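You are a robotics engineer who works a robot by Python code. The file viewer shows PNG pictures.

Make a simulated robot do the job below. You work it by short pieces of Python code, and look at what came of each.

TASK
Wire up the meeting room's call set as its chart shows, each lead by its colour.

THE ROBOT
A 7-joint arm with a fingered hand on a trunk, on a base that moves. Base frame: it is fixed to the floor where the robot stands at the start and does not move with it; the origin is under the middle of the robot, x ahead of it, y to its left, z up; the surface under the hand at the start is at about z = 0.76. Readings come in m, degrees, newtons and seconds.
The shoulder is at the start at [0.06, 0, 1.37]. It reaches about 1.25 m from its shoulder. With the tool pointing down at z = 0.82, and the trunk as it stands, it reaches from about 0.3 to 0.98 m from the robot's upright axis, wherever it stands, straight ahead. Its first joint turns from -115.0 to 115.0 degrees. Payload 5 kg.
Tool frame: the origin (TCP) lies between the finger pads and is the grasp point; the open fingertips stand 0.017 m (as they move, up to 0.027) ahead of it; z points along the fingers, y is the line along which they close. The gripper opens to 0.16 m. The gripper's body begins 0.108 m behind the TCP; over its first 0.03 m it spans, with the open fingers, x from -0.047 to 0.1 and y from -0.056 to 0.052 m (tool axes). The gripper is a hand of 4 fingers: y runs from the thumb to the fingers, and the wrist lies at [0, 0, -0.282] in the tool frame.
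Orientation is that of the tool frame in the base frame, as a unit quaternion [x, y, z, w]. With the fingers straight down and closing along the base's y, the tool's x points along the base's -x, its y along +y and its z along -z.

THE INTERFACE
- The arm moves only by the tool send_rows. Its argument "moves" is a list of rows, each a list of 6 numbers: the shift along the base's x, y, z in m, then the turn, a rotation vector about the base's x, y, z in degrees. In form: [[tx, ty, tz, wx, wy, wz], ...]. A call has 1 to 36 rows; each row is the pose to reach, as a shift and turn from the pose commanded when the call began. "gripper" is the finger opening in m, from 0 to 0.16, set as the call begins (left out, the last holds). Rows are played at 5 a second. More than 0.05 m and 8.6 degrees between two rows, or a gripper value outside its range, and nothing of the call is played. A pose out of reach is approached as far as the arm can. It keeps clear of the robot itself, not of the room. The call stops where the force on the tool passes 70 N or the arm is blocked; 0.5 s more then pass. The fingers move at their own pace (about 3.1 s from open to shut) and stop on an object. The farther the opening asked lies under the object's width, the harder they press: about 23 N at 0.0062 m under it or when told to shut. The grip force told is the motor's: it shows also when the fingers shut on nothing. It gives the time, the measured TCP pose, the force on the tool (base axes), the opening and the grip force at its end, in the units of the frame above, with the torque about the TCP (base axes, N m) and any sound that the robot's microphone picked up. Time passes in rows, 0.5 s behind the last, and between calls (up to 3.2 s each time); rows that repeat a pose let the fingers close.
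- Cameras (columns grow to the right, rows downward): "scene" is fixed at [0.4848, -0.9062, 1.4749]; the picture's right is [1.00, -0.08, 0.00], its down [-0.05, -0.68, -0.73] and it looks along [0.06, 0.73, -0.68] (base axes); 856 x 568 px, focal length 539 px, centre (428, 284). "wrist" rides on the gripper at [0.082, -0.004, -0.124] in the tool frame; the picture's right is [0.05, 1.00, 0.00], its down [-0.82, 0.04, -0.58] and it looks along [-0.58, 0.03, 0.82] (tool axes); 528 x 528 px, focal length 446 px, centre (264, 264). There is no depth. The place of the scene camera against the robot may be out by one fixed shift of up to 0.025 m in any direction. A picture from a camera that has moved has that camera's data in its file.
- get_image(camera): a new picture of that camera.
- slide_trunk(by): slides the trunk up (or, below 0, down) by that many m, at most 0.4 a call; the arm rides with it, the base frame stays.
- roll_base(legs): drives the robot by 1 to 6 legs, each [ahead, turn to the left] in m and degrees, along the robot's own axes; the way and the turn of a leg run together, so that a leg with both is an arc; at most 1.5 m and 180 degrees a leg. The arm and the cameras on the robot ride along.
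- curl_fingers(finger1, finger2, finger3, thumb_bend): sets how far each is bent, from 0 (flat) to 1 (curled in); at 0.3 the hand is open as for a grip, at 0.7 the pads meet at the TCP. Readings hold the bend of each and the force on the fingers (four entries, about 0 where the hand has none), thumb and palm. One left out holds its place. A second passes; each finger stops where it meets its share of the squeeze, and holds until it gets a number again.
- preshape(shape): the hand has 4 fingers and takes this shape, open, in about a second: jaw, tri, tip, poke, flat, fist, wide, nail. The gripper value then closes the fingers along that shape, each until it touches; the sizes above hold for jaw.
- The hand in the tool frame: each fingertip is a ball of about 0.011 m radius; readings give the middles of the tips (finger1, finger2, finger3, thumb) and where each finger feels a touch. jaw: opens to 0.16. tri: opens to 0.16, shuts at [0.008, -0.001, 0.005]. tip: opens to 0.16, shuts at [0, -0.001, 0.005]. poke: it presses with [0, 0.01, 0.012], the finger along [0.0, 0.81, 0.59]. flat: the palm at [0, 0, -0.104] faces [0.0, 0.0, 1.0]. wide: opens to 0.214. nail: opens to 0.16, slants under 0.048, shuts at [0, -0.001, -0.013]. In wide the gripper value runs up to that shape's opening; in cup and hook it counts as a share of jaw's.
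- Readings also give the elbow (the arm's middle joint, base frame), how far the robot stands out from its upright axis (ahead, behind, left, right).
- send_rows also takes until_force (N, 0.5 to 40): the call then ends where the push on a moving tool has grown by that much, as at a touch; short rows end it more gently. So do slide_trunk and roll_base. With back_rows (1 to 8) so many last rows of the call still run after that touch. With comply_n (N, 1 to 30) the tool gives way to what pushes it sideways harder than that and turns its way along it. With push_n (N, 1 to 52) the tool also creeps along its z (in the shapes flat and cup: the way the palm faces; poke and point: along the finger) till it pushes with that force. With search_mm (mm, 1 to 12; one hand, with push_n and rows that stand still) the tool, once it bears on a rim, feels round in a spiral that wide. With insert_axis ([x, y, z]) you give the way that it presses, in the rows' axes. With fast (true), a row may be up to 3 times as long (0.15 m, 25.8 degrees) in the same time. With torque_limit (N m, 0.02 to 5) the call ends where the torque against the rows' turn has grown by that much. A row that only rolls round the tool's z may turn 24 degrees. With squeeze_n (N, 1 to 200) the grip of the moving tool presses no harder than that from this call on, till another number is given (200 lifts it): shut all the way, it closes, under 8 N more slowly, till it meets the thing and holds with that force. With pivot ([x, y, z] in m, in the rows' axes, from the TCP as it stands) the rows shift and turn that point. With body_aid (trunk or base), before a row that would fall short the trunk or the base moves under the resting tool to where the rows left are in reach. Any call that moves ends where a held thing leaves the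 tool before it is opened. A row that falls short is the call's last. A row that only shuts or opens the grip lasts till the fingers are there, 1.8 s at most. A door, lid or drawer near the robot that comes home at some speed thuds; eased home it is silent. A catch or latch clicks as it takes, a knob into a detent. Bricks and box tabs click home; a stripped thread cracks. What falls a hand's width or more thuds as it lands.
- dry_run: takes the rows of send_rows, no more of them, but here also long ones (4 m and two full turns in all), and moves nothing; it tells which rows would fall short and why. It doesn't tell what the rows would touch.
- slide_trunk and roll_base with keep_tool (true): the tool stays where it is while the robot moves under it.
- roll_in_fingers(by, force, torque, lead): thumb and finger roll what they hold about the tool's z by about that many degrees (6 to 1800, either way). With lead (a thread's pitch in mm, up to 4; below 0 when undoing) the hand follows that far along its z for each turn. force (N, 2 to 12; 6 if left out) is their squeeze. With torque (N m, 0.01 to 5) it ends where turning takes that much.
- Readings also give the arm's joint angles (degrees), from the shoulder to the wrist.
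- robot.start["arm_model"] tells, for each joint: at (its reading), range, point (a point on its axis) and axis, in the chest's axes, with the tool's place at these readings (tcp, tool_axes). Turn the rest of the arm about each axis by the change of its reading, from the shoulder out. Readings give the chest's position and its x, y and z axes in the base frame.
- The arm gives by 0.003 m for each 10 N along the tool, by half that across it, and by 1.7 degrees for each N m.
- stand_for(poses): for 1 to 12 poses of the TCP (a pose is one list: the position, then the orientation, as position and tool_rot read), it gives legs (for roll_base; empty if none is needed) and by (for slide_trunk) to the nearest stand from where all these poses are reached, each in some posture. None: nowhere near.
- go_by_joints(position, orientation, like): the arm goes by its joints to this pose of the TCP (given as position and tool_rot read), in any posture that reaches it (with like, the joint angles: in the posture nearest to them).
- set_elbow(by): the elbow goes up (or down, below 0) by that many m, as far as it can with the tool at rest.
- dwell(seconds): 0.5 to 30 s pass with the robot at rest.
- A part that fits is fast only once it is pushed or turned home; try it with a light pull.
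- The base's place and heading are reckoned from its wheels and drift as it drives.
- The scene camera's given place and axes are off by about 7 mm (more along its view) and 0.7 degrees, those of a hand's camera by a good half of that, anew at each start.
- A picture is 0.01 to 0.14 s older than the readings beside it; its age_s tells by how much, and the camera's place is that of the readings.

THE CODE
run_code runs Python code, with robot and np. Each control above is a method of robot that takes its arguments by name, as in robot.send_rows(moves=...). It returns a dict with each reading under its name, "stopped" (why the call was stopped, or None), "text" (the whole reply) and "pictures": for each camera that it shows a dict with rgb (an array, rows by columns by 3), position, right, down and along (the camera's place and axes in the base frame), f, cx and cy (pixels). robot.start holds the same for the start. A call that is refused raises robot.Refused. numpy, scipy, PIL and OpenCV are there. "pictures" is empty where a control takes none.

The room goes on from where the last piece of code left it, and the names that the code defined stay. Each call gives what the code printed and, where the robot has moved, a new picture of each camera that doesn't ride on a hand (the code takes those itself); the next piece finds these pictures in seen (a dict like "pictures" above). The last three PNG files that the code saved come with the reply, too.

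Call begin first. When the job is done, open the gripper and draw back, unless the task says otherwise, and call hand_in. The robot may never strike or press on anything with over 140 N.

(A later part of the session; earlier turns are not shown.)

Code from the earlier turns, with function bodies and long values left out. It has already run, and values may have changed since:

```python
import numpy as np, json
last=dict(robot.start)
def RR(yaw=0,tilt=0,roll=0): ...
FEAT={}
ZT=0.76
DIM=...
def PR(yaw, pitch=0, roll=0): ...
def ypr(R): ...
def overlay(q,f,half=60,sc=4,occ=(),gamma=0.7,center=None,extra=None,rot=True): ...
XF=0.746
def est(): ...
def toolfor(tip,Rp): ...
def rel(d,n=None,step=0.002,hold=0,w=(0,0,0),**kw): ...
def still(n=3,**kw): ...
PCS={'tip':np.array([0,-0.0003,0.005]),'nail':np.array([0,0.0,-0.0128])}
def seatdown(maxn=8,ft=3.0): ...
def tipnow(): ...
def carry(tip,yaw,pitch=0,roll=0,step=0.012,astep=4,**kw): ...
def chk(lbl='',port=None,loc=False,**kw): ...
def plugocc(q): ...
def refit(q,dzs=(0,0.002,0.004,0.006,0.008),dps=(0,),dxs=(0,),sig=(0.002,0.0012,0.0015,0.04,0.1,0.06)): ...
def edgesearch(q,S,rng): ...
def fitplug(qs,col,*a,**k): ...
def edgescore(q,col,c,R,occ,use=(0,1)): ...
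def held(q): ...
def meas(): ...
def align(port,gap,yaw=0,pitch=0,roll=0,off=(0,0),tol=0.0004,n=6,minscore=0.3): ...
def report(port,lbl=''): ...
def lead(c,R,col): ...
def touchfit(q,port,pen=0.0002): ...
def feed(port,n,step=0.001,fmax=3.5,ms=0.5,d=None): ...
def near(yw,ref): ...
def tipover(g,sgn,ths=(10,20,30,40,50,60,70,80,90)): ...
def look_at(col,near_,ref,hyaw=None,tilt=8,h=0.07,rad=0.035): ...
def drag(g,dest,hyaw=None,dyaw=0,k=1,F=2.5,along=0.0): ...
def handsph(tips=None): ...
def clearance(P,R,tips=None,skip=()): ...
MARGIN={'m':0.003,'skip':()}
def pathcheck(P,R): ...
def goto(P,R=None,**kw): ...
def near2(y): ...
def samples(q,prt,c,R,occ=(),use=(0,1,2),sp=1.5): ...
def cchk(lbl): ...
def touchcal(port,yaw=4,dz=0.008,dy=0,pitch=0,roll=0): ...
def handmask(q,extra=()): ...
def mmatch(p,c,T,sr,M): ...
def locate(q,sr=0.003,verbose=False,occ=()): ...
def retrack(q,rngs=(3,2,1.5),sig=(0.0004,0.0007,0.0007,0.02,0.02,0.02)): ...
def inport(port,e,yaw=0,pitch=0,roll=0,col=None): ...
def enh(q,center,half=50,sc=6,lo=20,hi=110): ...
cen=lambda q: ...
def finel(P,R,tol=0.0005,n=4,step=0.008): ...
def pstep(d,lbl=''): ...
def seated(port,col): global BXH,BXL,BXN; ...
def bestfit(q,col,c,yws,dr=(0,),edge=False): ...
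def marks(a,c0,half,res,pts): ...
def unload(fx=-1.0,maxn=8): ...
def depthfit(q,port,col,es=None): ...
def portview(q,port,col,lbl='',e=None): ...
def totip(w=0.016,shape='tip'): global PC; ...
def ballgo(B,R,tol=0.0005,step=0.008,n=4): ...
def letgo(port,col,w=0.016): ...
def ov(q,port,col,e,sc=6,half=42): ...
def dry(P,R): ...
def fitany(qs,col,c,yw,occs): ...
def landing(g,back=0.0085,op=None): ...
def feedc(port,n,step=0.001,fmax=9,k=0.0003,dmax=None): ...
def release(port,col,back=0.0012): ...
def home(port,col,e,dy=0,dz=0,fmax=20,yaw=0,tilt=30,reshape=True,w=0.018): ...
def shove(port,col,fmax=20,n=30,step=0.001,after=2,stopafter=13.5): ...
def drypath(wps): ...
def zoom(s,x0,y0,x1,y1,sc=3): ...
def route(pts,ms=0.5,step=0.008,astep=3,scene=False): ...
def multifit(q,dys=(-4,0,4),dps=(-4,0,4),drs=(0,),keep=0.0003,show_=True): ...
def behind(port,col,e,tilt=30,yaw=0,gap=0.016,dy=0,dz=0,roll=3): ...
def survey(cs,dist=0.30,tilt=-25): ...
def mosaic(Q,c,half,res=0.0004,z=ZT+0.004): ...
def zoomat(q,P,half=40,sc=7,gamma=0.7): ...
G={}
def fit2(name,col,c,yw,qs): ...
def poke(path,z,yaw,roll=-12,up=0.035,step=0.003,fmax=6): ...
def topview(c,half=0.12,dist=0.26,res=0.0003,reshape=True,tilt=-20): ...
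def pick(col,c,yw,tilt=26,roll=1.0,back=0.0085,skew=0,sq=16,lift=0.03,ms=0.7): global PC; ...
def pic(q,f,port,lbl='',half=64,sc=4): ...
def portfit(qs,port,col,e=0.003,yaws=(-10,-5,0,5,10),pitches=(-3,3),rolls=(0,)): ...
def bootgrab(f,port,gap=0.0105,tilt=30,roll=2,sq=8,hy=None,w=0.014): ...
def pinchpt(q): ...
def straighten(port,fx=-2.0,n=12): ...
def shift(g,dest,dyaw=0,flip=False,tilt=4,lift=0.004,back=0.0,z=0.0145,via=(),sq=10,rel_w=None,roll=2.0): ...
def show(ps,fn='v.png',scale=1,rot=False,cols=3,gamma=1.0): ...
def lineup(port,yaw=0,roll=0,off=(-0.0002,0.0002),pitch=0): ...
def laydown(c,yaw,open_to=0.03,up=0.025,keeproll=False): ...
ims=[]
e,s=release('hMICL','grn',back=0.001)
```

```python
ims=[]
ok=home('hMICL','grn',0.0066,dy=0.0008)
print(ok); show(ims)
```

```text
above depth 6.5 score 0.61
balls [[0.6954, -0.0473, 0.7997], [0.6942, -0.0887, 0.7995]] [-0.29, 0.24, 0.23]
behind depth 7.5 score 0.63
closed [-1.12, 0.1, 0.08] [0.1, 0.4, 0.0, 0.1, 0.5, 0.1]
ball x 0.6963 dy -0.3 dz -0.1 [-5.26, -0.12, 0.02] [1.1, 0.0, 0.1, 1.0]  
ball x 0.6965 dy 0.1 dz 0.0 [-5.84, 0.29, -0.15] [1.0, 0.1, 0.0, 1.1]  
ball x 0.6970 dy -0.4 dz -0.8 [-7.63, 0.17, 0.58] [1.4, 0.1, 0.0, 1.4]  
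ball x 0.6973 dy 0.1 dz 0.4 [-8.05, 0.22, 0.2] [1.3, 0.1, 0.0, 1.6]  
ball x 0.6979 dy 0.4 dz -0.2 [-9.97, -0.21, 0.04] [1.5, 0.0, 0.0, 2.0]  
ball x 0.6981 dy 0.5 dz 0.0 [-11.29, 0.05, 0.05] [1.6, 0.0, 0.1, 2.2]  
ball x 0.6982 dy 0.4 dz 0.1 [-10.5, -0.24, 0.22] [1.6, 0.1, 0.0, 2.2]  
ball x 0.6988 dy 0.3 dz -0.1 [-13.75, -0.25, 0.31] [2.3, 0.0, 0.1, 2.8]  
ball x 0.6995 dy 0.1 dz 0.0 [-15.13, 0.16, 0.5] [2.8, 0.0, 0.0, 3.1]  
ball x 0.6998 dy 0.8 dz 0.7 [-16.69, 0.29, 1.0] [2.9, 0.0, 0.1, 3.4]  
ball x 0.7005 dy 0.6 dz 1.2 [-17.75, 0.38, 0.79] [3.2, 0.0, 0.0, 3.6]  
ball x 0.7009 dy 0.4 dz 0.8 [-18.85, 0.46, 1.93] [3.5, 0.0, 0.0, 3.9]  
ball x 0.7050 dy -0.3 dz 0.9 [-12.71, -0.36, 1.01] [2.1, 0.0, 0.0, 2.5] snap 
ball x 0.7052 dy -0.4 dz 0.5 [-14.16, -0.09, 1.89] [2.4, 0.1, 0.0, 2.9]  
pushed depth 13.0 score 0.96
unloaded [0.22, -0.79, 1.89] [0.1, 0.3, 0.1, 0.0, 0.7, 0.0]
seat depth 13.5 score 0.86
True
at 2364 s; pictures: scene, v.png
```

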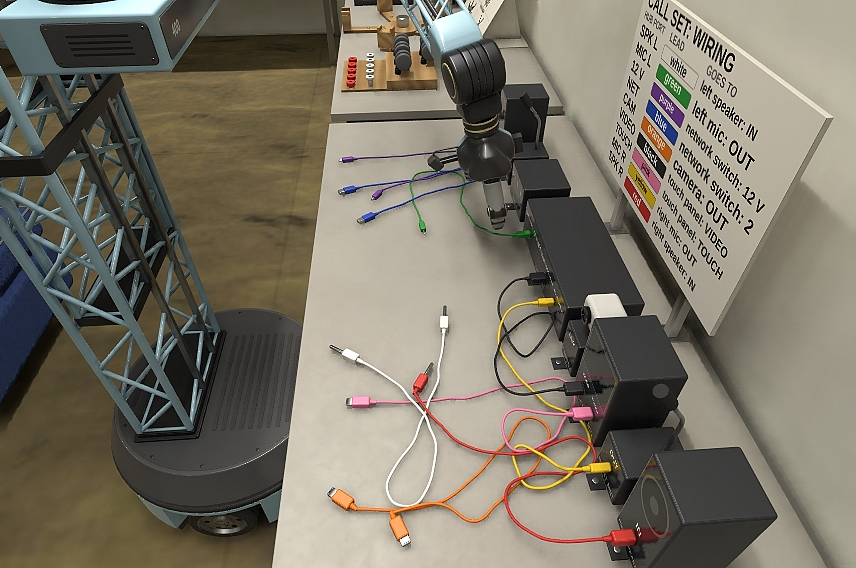

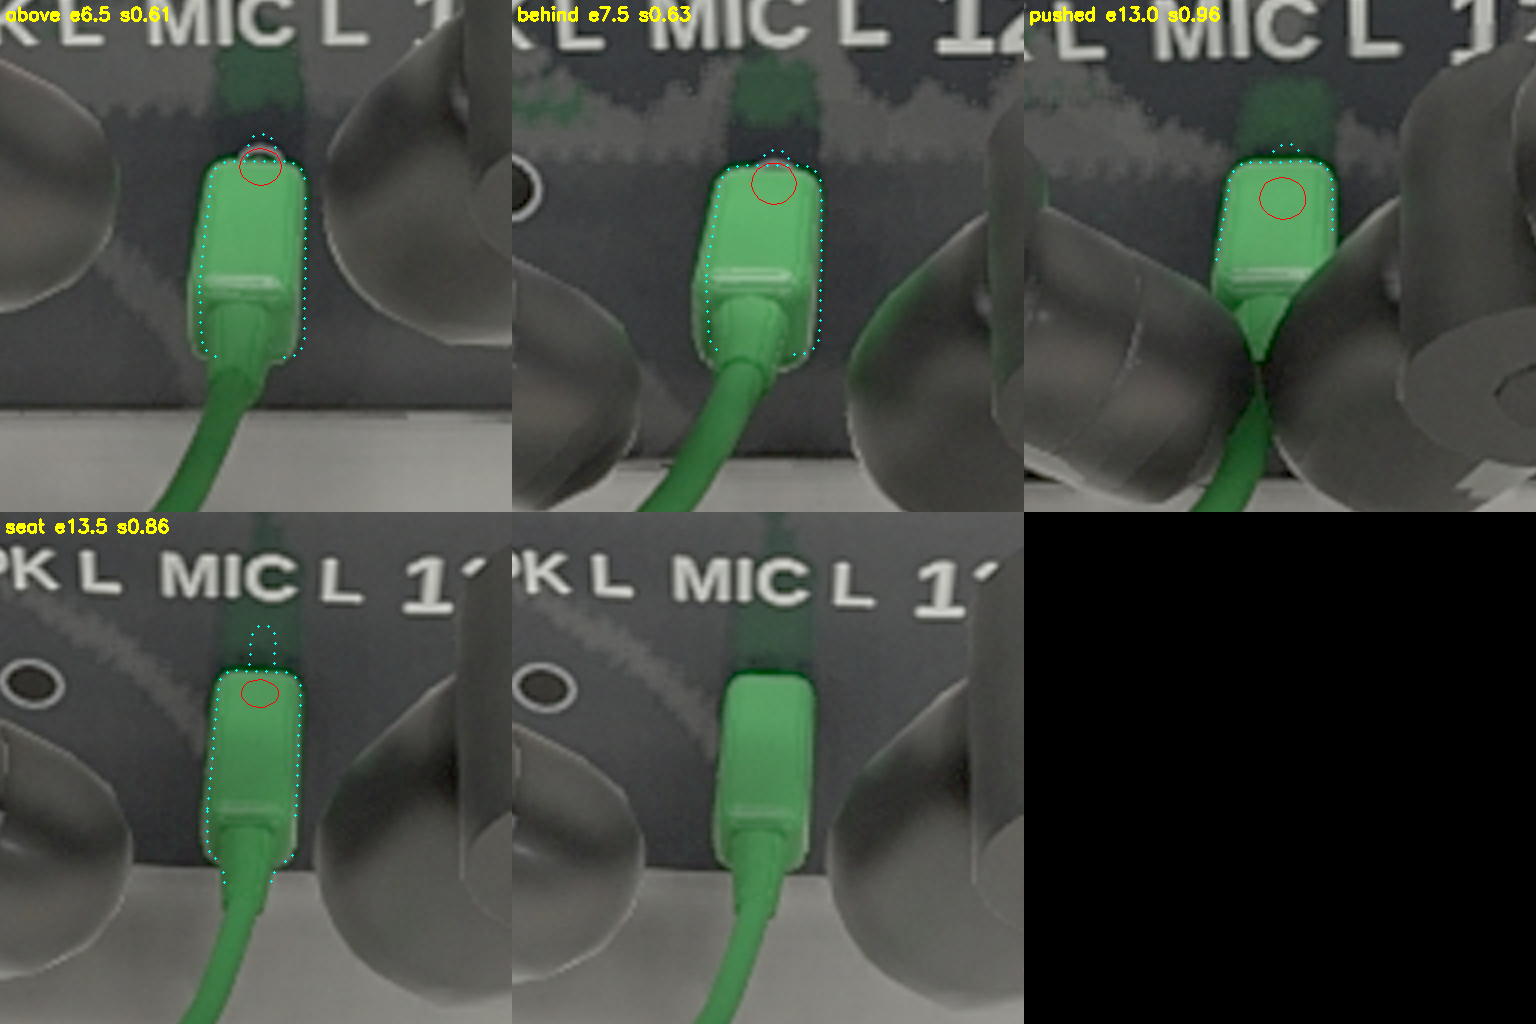

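```python
ims=[]
q,img=topview((0.62,0.05),half=0.12,dist=0.30)
Q=[q]+survey([(0.62,0.22),(0.45,0.22),(0.45,0.05)])
M=mosaic(Q,(0.53,0.12),0.25)
show([M])
```

```text
at 2374 s; pictures: scene, v.png
```

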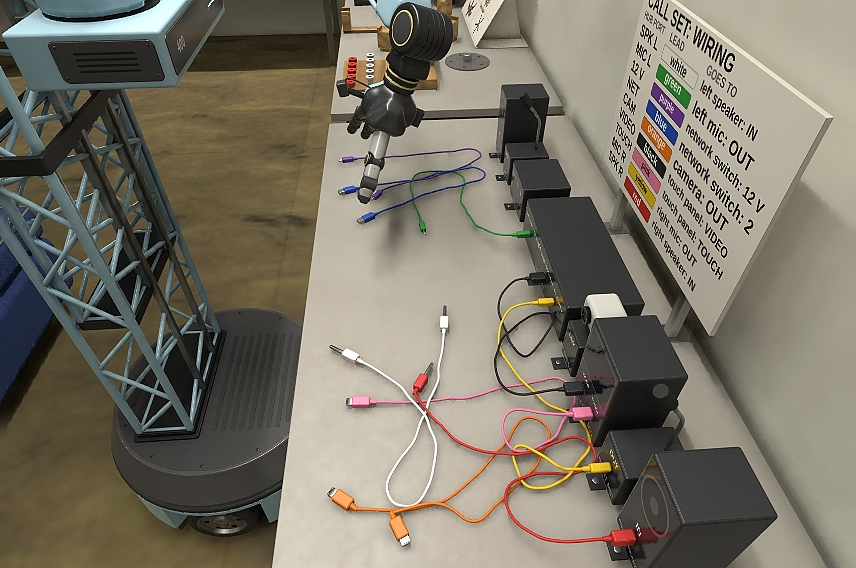

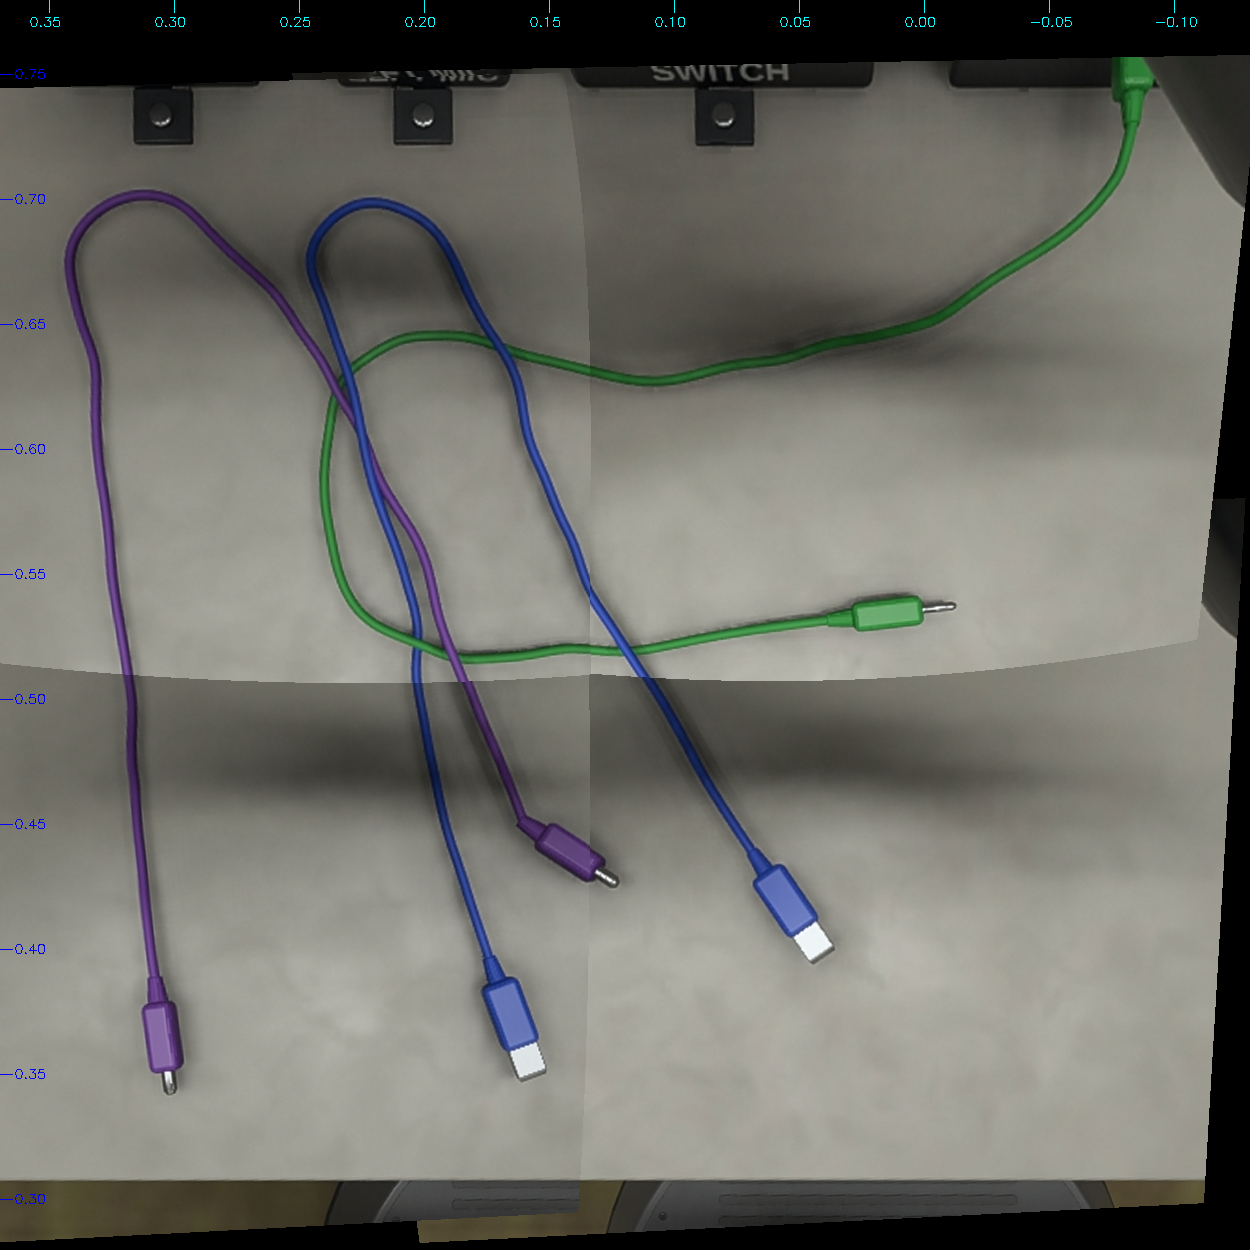

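```python
ims=[]; sc=[]
G['bluR']=fitany([Q[3]],'blu',(0.419,0.056),-146,[[]])
G['bluL']=fitany([Q[2]],'blu',(0.373,0.165),-160,[[]])
G['p1']=fitany([Q[2]],'pur',(0.439,0.142),-122,[[]])
G['p2']=fitany([Q[2]],'pur',(0.364,0.304),-173,[[]])
G['g2']=fitany([Q[0]],'grn',(0.535,0.014),-85,[[]])
show([overlay(Q[3],G['bluR'],60,5,[])])
```

```text
blu flat [0.4194 0.0557 0.7664] [-145.6    0.    -0. ] scores [0.97, 0.71]
blu flat [0.3754 0.1669 0.7659] [-159.4    0.     0.2] scores [0.88, 0.83]
pur flat [0.4392 0.1427 0.7651] [-123.2   -0.     0.1] scores [0.83]
pur flat [0.366  0.305  0.7652] [-171.9   -0.    -0.1] scores [0.91]
grn flat [0.535  0.0158 0.7653] [-83.4   0.   -0.1] scores [0.93]
at 2374 s; pictures: v.png
```

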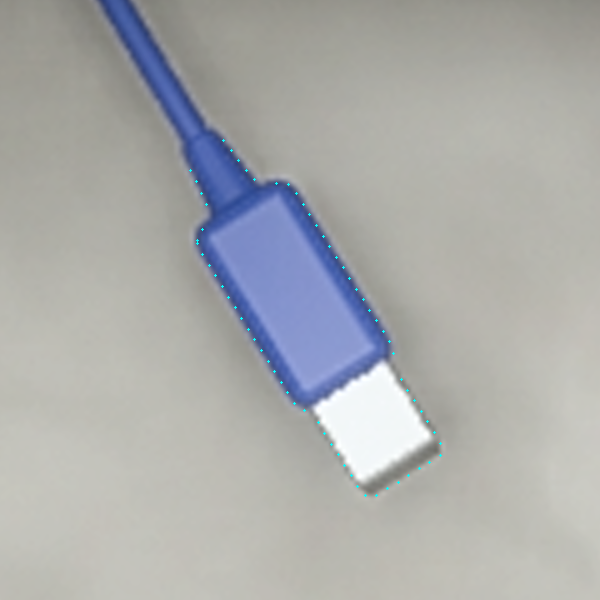

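```python
print(MARGIN)
g=G['bluR']; pc=PCS['nail']
R=RR(-142.6,25,2.5); P=np.array([0.426,0.0605,ZT+0.0133])-R@pc
R1=RR(-70,10,0); 
drypath([(np.array([0.43,0.05,0.87]),R1),(P+[0,0,0.05],R),(P,R),(P+[0,0,0.05],R),(np.array([0.5,-0.05,0.83]),RR(-80,25,2.5)),(np.array([0.66,-0.13,0.82]),RR(3,25,2.5))])
print(last['joint_angles'] if 'joint_angles' in last else [k for k in last])
```

```text
{'m': 0.003, 'skip': ()}
every row is in reach
fingertips at the last pose, as now bent (base frame): [[0.621, -0.013, 0.825], [0.649, -0.013, 0.837], [0.676, -0.011, 0.851], [0.659, -0.25, 0.832]]
['stopped', 'text', 'time', 'position', 'tool_rot', 'contact_force', 'mean force', 'moment', 'gripper_width', 'grasp_force', 'shape', 'bend', 'finger forces', 'fingertips', 'joint angles', 'elbow', "joints allow a turn about the tool's z of", 'trunk travel left (down, up)', 'robot x, y, heading', 'stands out', 'chest position', 'chest axes', 'pictures']
at 2374 s; pictures: scene
```

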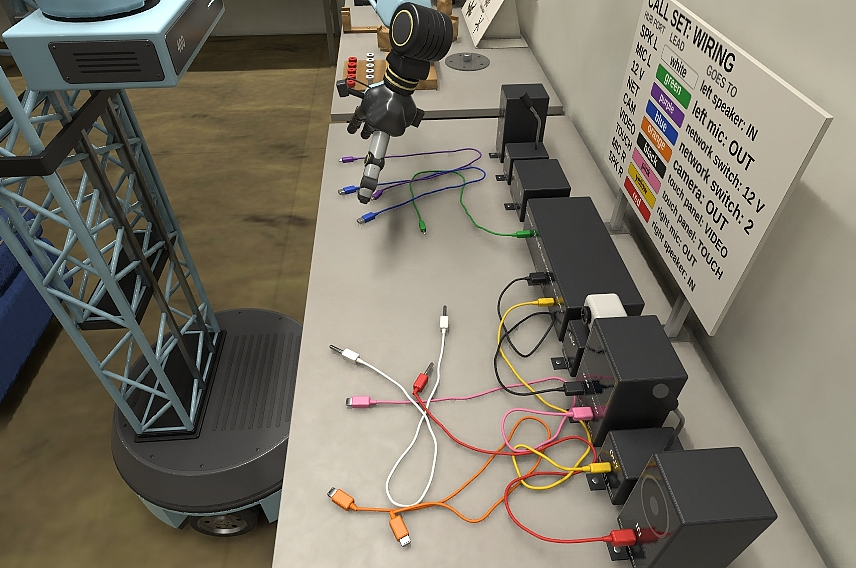

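```python
ims=[]; sc=[]
goto(np.array([0.44,0.05,0.88]),RR(-70,10,0),step=0.03)
totip(DIM['blu'][0]+0.010,'nail')
goto(np.array([0.43,0.06,0.85]),RR(-142,25,2.5),step=0.03)
g=G['bluR']
q,f=pick('blu',g['c'],ypr(g['R'])[0],tilt=25,skew=3,roll=2.5,back=0.0085,sq=18)
show(ims)
```

```text
goto None pos [0.4243 0.0536 0.7856] err 0.0042 0.49 F [0.2, 0.4, 0.4]
blu flat [0.4192 0.0564 0.7654] [-145.3   -0.2    0.2] scores [0.94, 0.74]
heights [ 9.2 14.3 34.4 14.5] [0.9, 0.1, 0.0, 0.1, 3.0, 0.0] [-1.6, 0.5, 4.3]
blu [0.4186 0.0567 0.7658] [-145.5   -0.1    0. ] rms 0.23 121
balls in plug [[-10.9, 22.0, 8.5], [-8.9, -25.2, 8.7]]
heights [ 8.9 13.8 34.1 14. ] [1.6, 0.0, 0.1, 0.1, 5.5, 0.0] [-0.6, -0.1, 6.3]
blu [0.4188 0.0566 0.7654] [-145.5   -0.3    0.1] rms 0.21 122
balls in plug [[-9.3, 23.2, 8.3], [-7.2, -24.0, 8.5]]
shut [5.9, 14.4, 0.0, 0.0, 14.3, 0.0] 0.0091
inhand tip [0.3949 0.0406 0.7936] ypr [-145.    -0.7    0.4] rel hand [ -3.1 -25.7  -3.5] balls in plug [[-9.0, 15.1, 7.1], [-8.4, -17.7, 8.4]] rms 0.23 57
at 2407 s; pictures: scene, v.png
```

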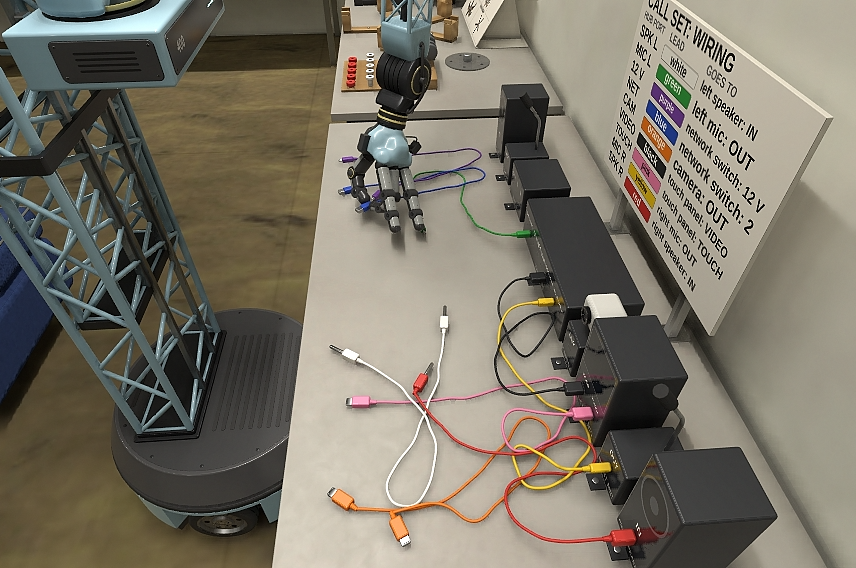

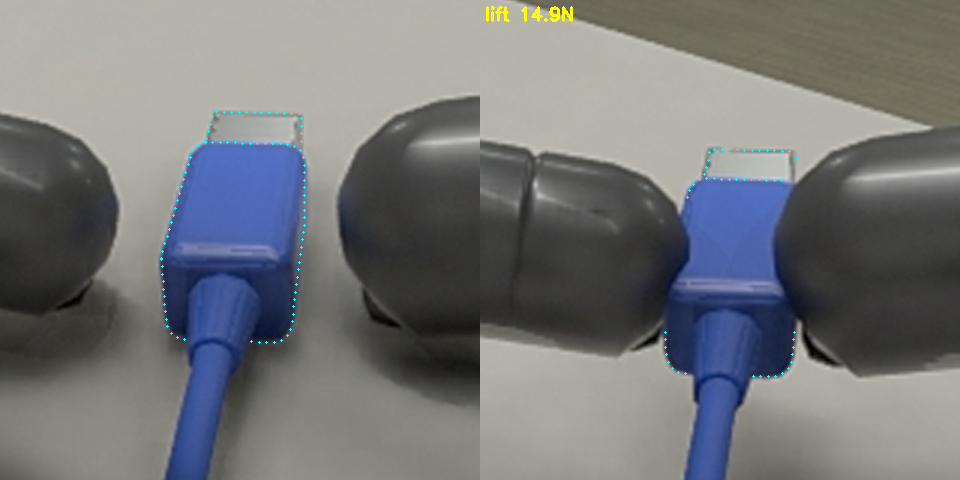

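```python
ims=[]; sc=[]
route([((0.43,-0.005,0.81),-128),((0.50,-0.06,0.822),-103),((0.58,-0.10,0.822),-75),((0.645,-0.13,0.815),-42),((0.695,-0.135,0.805),-12)],scene=True)
show(ims,cols=3); show([s['rgb'][100:420,300:700] for s in sc],fn='s.png',scale=1.5,cols=3)
```

```text
-128 0.94 [-0.7, 0.0, -0.4] 14.9 [-0.0007, 0.0068, -0.0127] [-0.0003, -0.0093, -0.0136]
-103 0.91 [-0.3, 0.0, -0.1] 14.9 [0.0005, 0.0063, -0.0133] [0.0001, -0.0093, -0.0135]
-75 0.91 [0.6, 0.5, -0.3] 14.7 [-0.0006, 0.0061, -0.013] [0.0001, -0.0095, -0.0129]
-42 0.91 [0.1, -0.1, -0.8] 14.4 [-0.0003, 0.0064, -0.0127] [0.0004, -0.0089, -0.0128]
-12 0.92 [-0.4, 0.0, 0.2] 14.5 [0.0002, 0.0057, -0.0114] [-0.0008, -0.0092, -0.0129]
at 2420 s; pictures: scene, v.png, s.png
```

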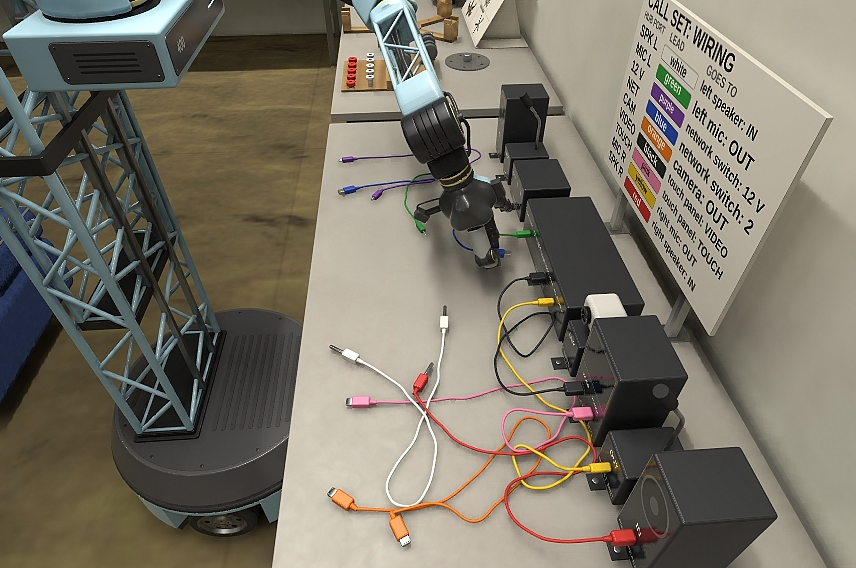

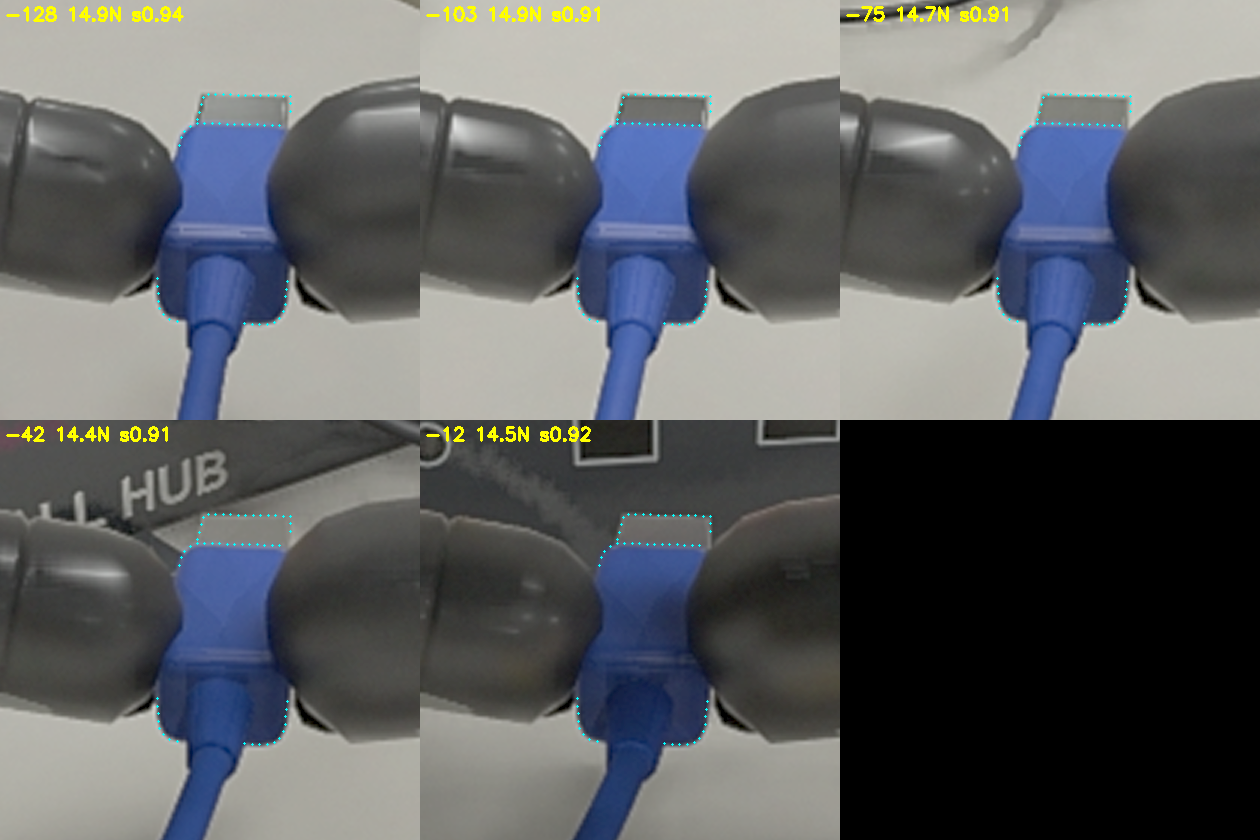

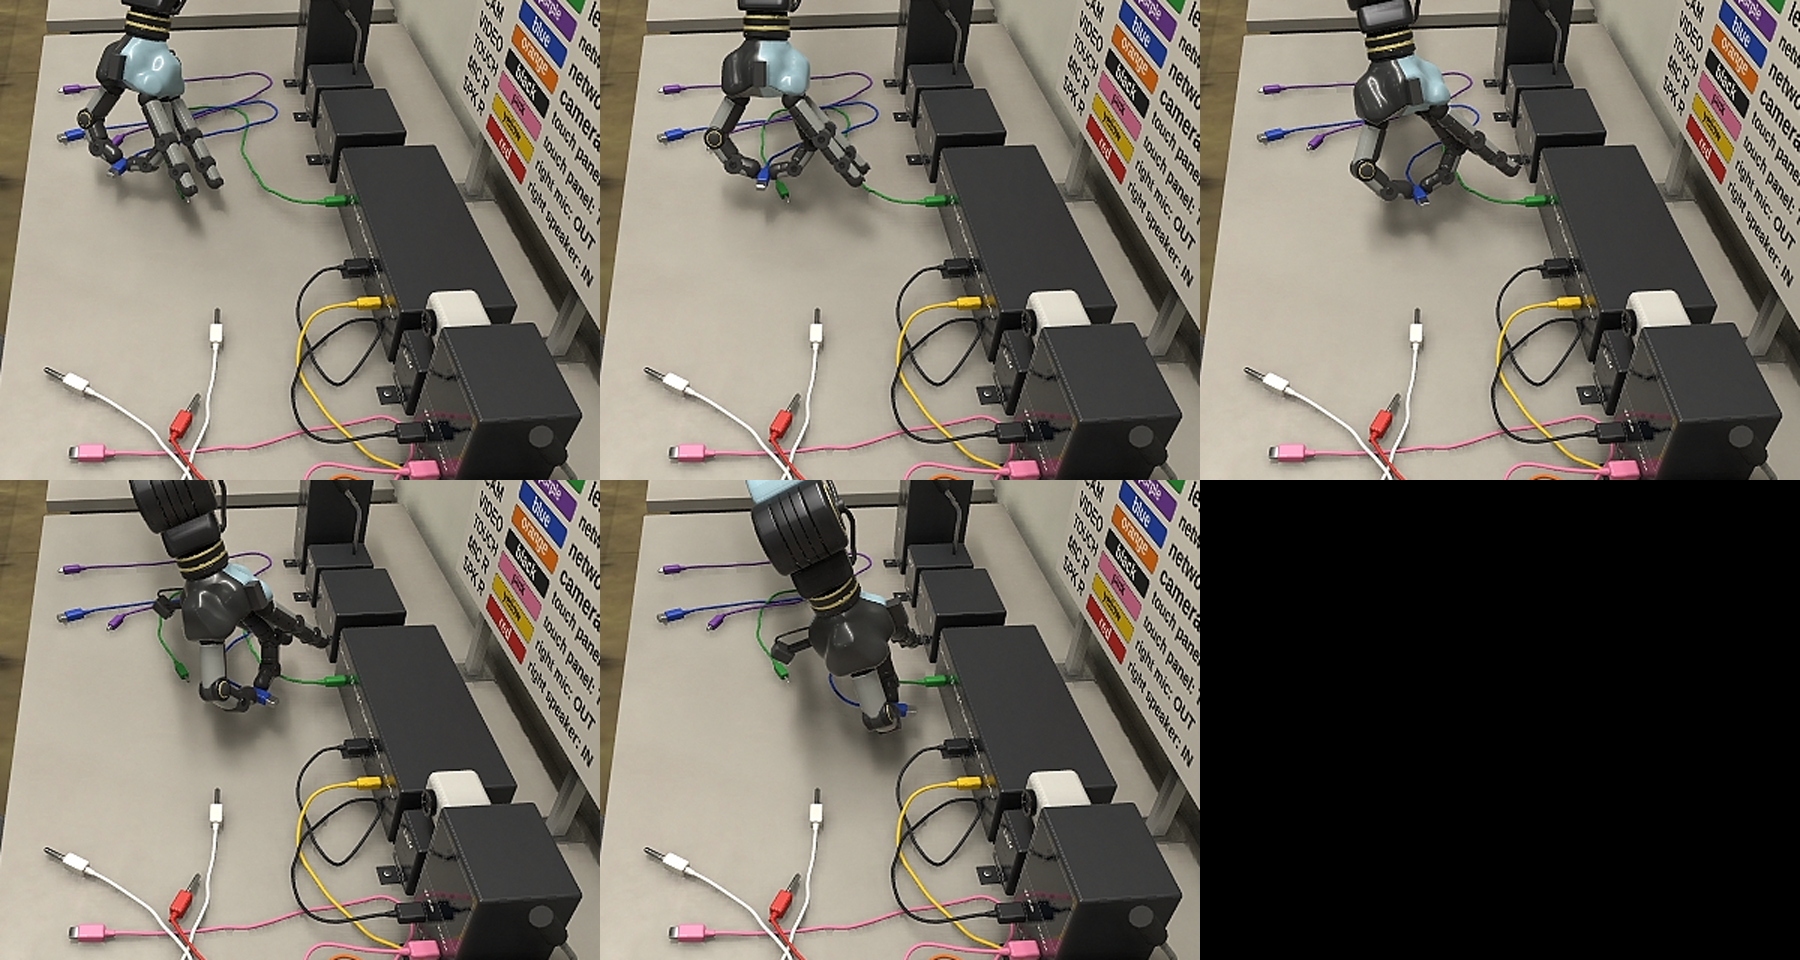

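```python
ims=[]; sc=[]
X=FEAT['hNET']['X']; print(FEAT['hNET'])
for e in (-0.005,0,0.004,0.008):
    P,R=toolfor([XF+e,X[1],X[2]],PR(0,0,0)); print(e,clearance(P,R),clearance(P,R,skip=('f3',)),clearance(P,R,skip=('f3','f1','f2')))
route([((0.722,-0.132,0.806),2)])
multifit(est(),dys=(-2,0,2),dps=(-2,0,2),keep=0.0003)
ok=touchcal('hNET',yaw=3,dz=0.009)
print(ok); show(ims)
```

```text
{'X': array([ 0.7461, -0.1322,  0.7995]), 'T': array([[0.0001, 0.0001, 0.0001, ..., 0.0001, 0.0001, 0.0001],
       [0.0003, 0.0011, 0.0011, ..., 0.0011, 0.0011, 0.0003],
       [0.0003, 0.0022, 0.006 , ..., 0.006 , 0.0022, 0.0003],
       ...,
       [0.0003, 0.0022, 0.006 , ..., 0.006 , 0.0022, 0.0003],
       [0.0003, 0.0011, 0.0011, ..., 0.0011, 0.0011, 0.0003],
       [0.0001, 0.0001, 0.0001, ..., 0.0001, 0.0001, 0.0001]], shape=(57, 71), dtype=float32), 'ref': 'B4', 'port': True}
-0.005 (0.0063, 'th', 'plug_hVID') (0.0063, 'th', 'plug_hVID') (0.0063, 'th', 'plug_hVID')
0 (0.0019, 'f3', 'HUB') (0.0031, 'th', 'plug_hVID') (0.0031, 'th', 'plug_hVID')
0.004 (-0.0021, 'f3', 'HUB') (0.0012, 'th', 'plug_hVID') (0.0012, 'th', 'plug_hVID')
0.008 (-0.006, 'f3', 'HUB') (0.0001, 'th', 'plug_hVID') (0.0001, 'th', 'plug_hVID')
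2 0.9 [0.4, -0.3, -0.5] 14.4 [-0.0006, 0.0061, -0.0116] [0.0001, -0.0087, -0.0133]
   0.958 0.21 [ 0.6947 -0.1352  0.8053] [ 1.1  0.1 -0.7]
   0.957 0.2 [ 0.6947 -0.1352  0.8053] [ 1.3  0.1 -0.5]
   0.957 0.2 [ 0.6947 -0.1352  0.8053] [ 1.   0.2 -0.7]
   0.957 0.21 [ 0.6947 -0.1352  0.8053] [ 1.1  0.1 -0.6]
tip [ 0.7214 -0.1347  0.8054] rel hand [ -3.7 -25.4  -4.5] balls [[-9.0, 15.1, 7.4], [-8.1, -17.8, 8.3]]
 align 1 [-0.2 -1.1 -0. ] [ 0.2  0.  -0.3] score 0.93
 align 1 [-0.8  0.2 -0.3] [ 0.2  0.1 -0.3] score 0.92
touch at 1.5 [-3.15, 0.46, -0.51] [0.01, -0.03, -0.04] [0.0, 14.8, 0.1, 0.0, 14.4, 0.0] score 0.66 f3x 0.7370960539596869
shift along ray mm [-1.2 -0.2  0.6]
True
at 2432 s; pictures: scene, v.png
```

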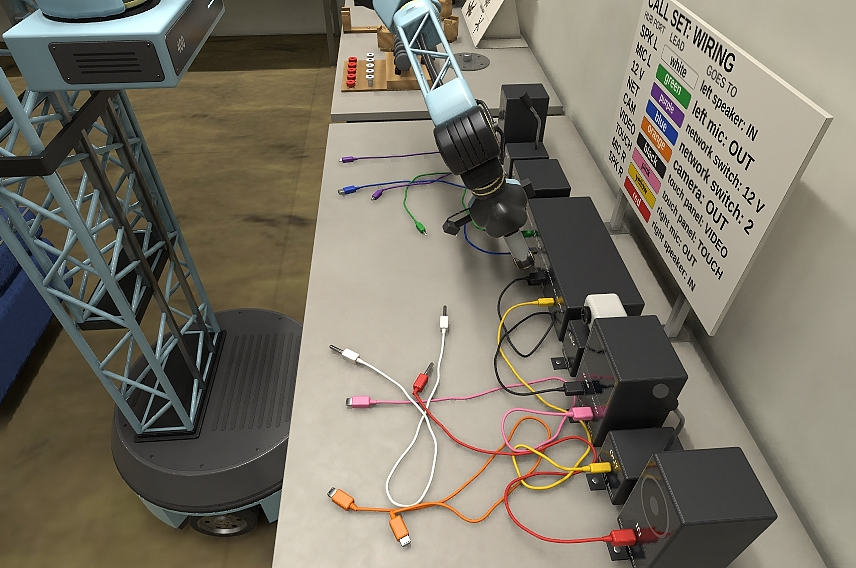

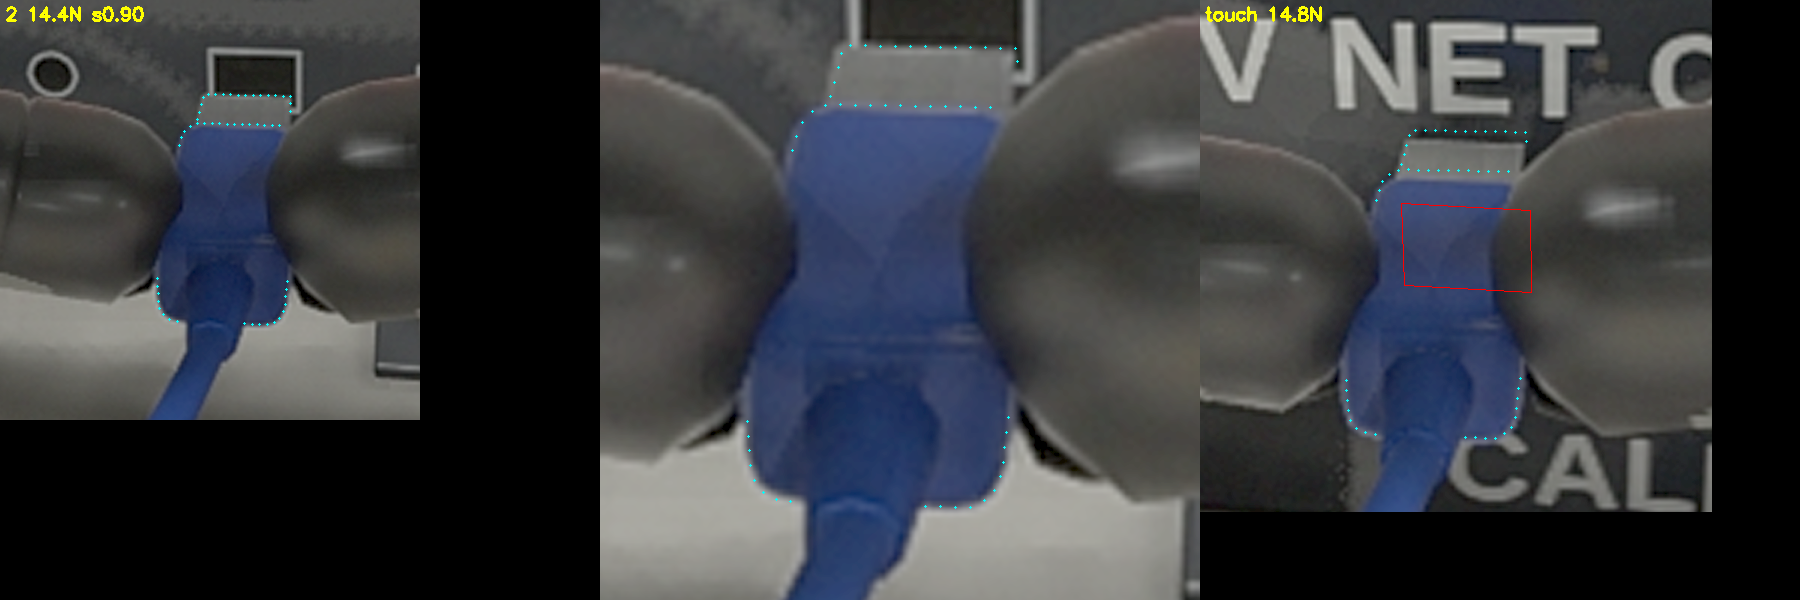

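```python
ims=[]
multifit(est(),dys=(-2,0,2),dps=(-3,0,3),keep=0.0001)
q,f=lineup('hNET',yaw=0,off=(0,0.0002))
show(ims)
```

```text
0.932 0.27 [ 0.7163 -0.1339  0.8089] [ 4.1 -1.   1.1]
   0.922 0.26 [ 0.7163 -0.134   0.8089] [ 3.7 -0.7  1.1]
   0.922 0.26 [ 0.7163 -0.134   0.8089] [ 3.9 -0.8  1.4]
   0.922 0.26 [ 0.7163 -0.134   0.8089] [ 3.7 -0.5  1.1]
tip [ 0.7429 -0.132   0.8084] rel hand [ -3.  -26.7  -2.9] balls [[-7.7, 15.3, 6.4], [-7.2, -17.5, 8.0]]
 align 1 [-0.7  0.4 -0.1] [-0.2  0.   0.2] score 0.9
   0.937 0.24 [ 0.7122 -0.1325  0.7997] [-0.4  0.7  0.9]
   0.935 0.24 [ 0.7122 -0.1325  0.7997] [-0.5  0.7  0.7]
   0.935 0.24 [ 0.7122 -0.1325  0.7997] [-0.4  0.8  0.8]
   0.934 0.24 [ 0.7123 -0.1326  0.7997] [-0.6  0.8  0.6]
tip [ 0.7389 -0.1327  0.8   ] rel hand [ -3.2 -26.   -2.3] balls [[-7.7, 15.5, 6.3], [-7.1, -17.4, 8.3]]
 align 2 [0.7 0.4 0.4] [ 0.1  0.  -0.1] score 0.93
al depth -2.7 dy -0.4 dz -0.2 ypr [ 0.1  0.  -0.1] score 0.93 f3x 0.7421 F [-0.15, 0.28, -0.08] ff [0.0, 14.6, 0.1, 0.0, 14.4, 0.0]
at 2435 s; pictures: scene, v.png
```

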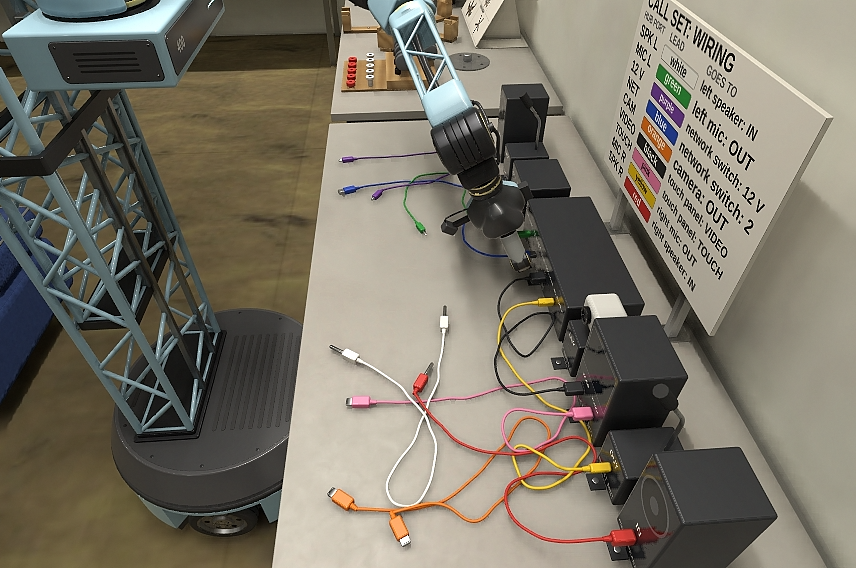

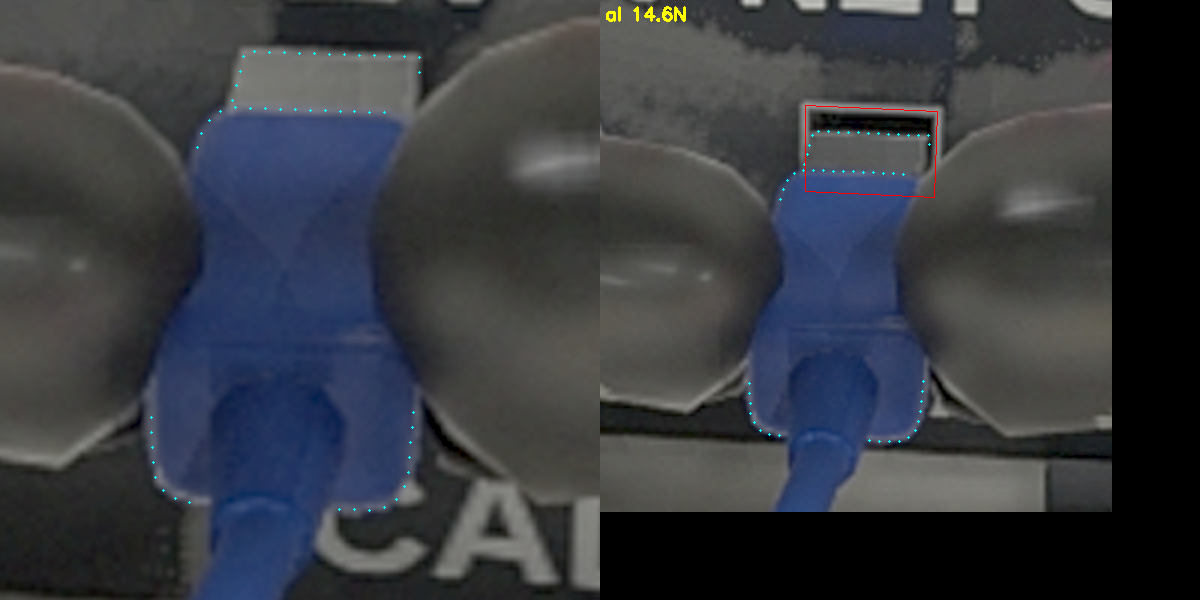

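```python
ims=[]
rel([0.001,0.0002,0.0003],n=1,hold=3); report('hNET')
q,f=feedc('hNET',9,fmax=5)
show(ims)
```

```text
depth -1.8 dy -0.4 dz 0.7 ypr [ 0.1 -0.1 -0.1] score 0.93 f3x 0.7430 F [-0.14, -0.02, -0.23] ff [0.0, 14.5, 0.0, 0.0, 14.3, 0.0]  
depth -0.6 dy 0.6 dz 0.5 [0.23, 0.24, -0.16] M [-0.01, 0.02, -0.01] [14.6, 0.0, 0.1, 14.4] score 0.93  
depth -0.0 dy 0.7 dz 0.8 [0.14, 0.32, -0.52] M [0.01, 0.0, 0.0] [14.6, 0.0, 0.0, 14.3] score 0.93  
depth 1.0 dy 0.5 dz 1.3 [-0.03, -0.38, -0.15] M [-0.02, 0.01, -0.03] [14.5, 0.1, 0.0, 14.6] score 0.93  
depth 1.8 dy 0.3 dz 1.0 [-0.91, -0.66, -0.71] M [0.02, 0.01, 0.01] [14.6, 0.1, 0.0, 15.0] score 0.71  
depth 2.5 dy 0.2 dz 0.9 [-1.95, -0.49, -0.52] M [0.02, -0.01, 0.08] [14.6, 0.4, 0.0, 15.2] score 0.71  
depth 2.9 dy 0.0 dz 0.9 [-3.38, -0.88, -0.31] M [-0.04, -0.03, 0.09] [14.7, 1.0, 0.0, 15.2] score 0.70  
depth 4.4 dy -0.1 dz 0.8 [-3.84, -0.29, 0.17] M [0.0, -0.02, -0.04] [14.9, 0.1, 0.0, 14.9] score 0.67  
depth 5.8 dy -0.1 dz 0.9 [-3.33, -0.11, -0.01] M [0.03, -0.04, 0.01] [14.9, 0.0, 0.0, 15.1] score 0.66  
depth 6.2 dy -0.1 dz 0.9 [-2.72, -0.39, 0.08] M [-0.01, -0.01, -0.01] [14.8, 0.0, 0.0, 15.1] score 0.68
at 2444 s; pictures: scene, v.png
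```

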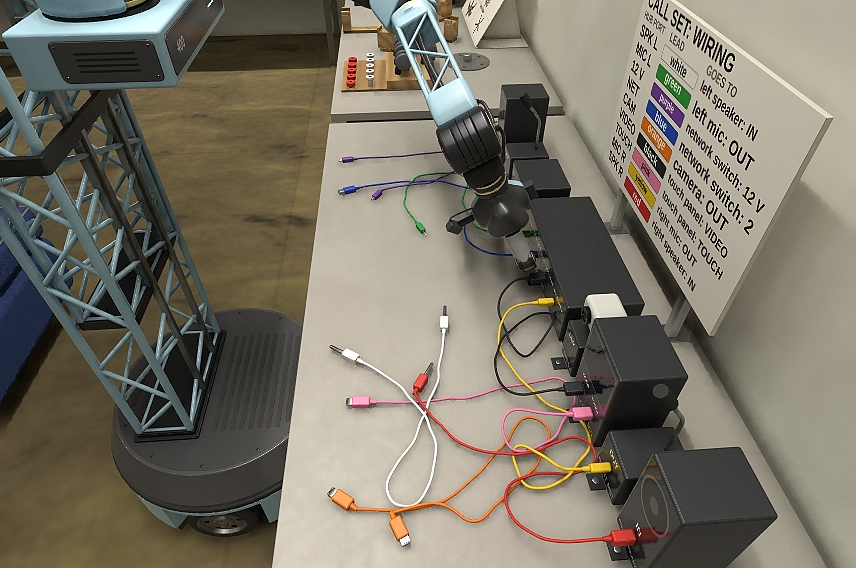

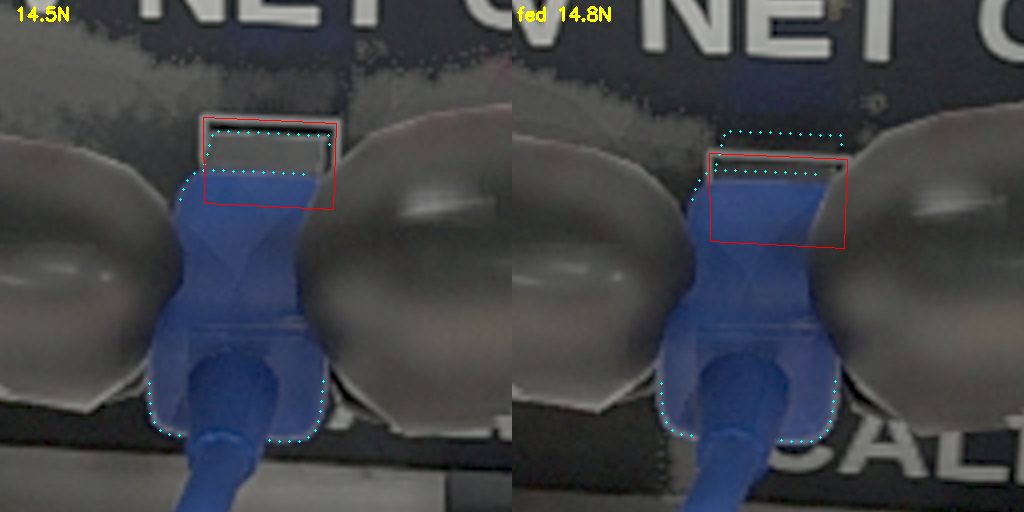

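```python
ims=[]
def release(port,col,back=0.0012,dw=0.011):
    rel([-back,0,0],n=1,hold=2)
    still(6,gripper=DIM[col][0]+dw,squeeze_n=200); print('opened',last['mean force'],last['finger forces'])
    rel([-0.004,0,0.012],step=0.003); rel([-0.012,0,0.02],step=0.006,hold=3)
    q=locate(est()); return portview(q,port,col,'released')
rel([0,0,-0.0006],n=1,hold=2)
q,f=feedc('hNET',2,fmax=6)
e,s=release('hNET','blu',back=0.001,dw=0.007)
f=portfit([locate(est())],'hNET','blu',e=e)
show(ims)
```

```text
depth 7.0 dy -0.1 dz 0.3 [-4.64, -0.15, 0.48] M [-0.01, -0.07, 0.01] [15.0, 0.3, 0.0, 15.3] score 0.83  
depth 7.4 dy -0.2 dz 0.5 [-6.05, 0.02, 0.23] M [-0.03, -0.1, 0.04] [15.2, 0.4, 0.1, 15.3] score 0.77  
opened [-2.09, 1.68, 0.92] [0.0, 0.1, 0.6, 0.0, 4.0, 0.0]
released depth 7.0 score 0.8
portfit depth 6.7 ypr [-0.9 -1.5 -1.2] boot end [-43.7   0.6   1.1] score 0.96
at 2452 s; pictures: scene, v.png
```

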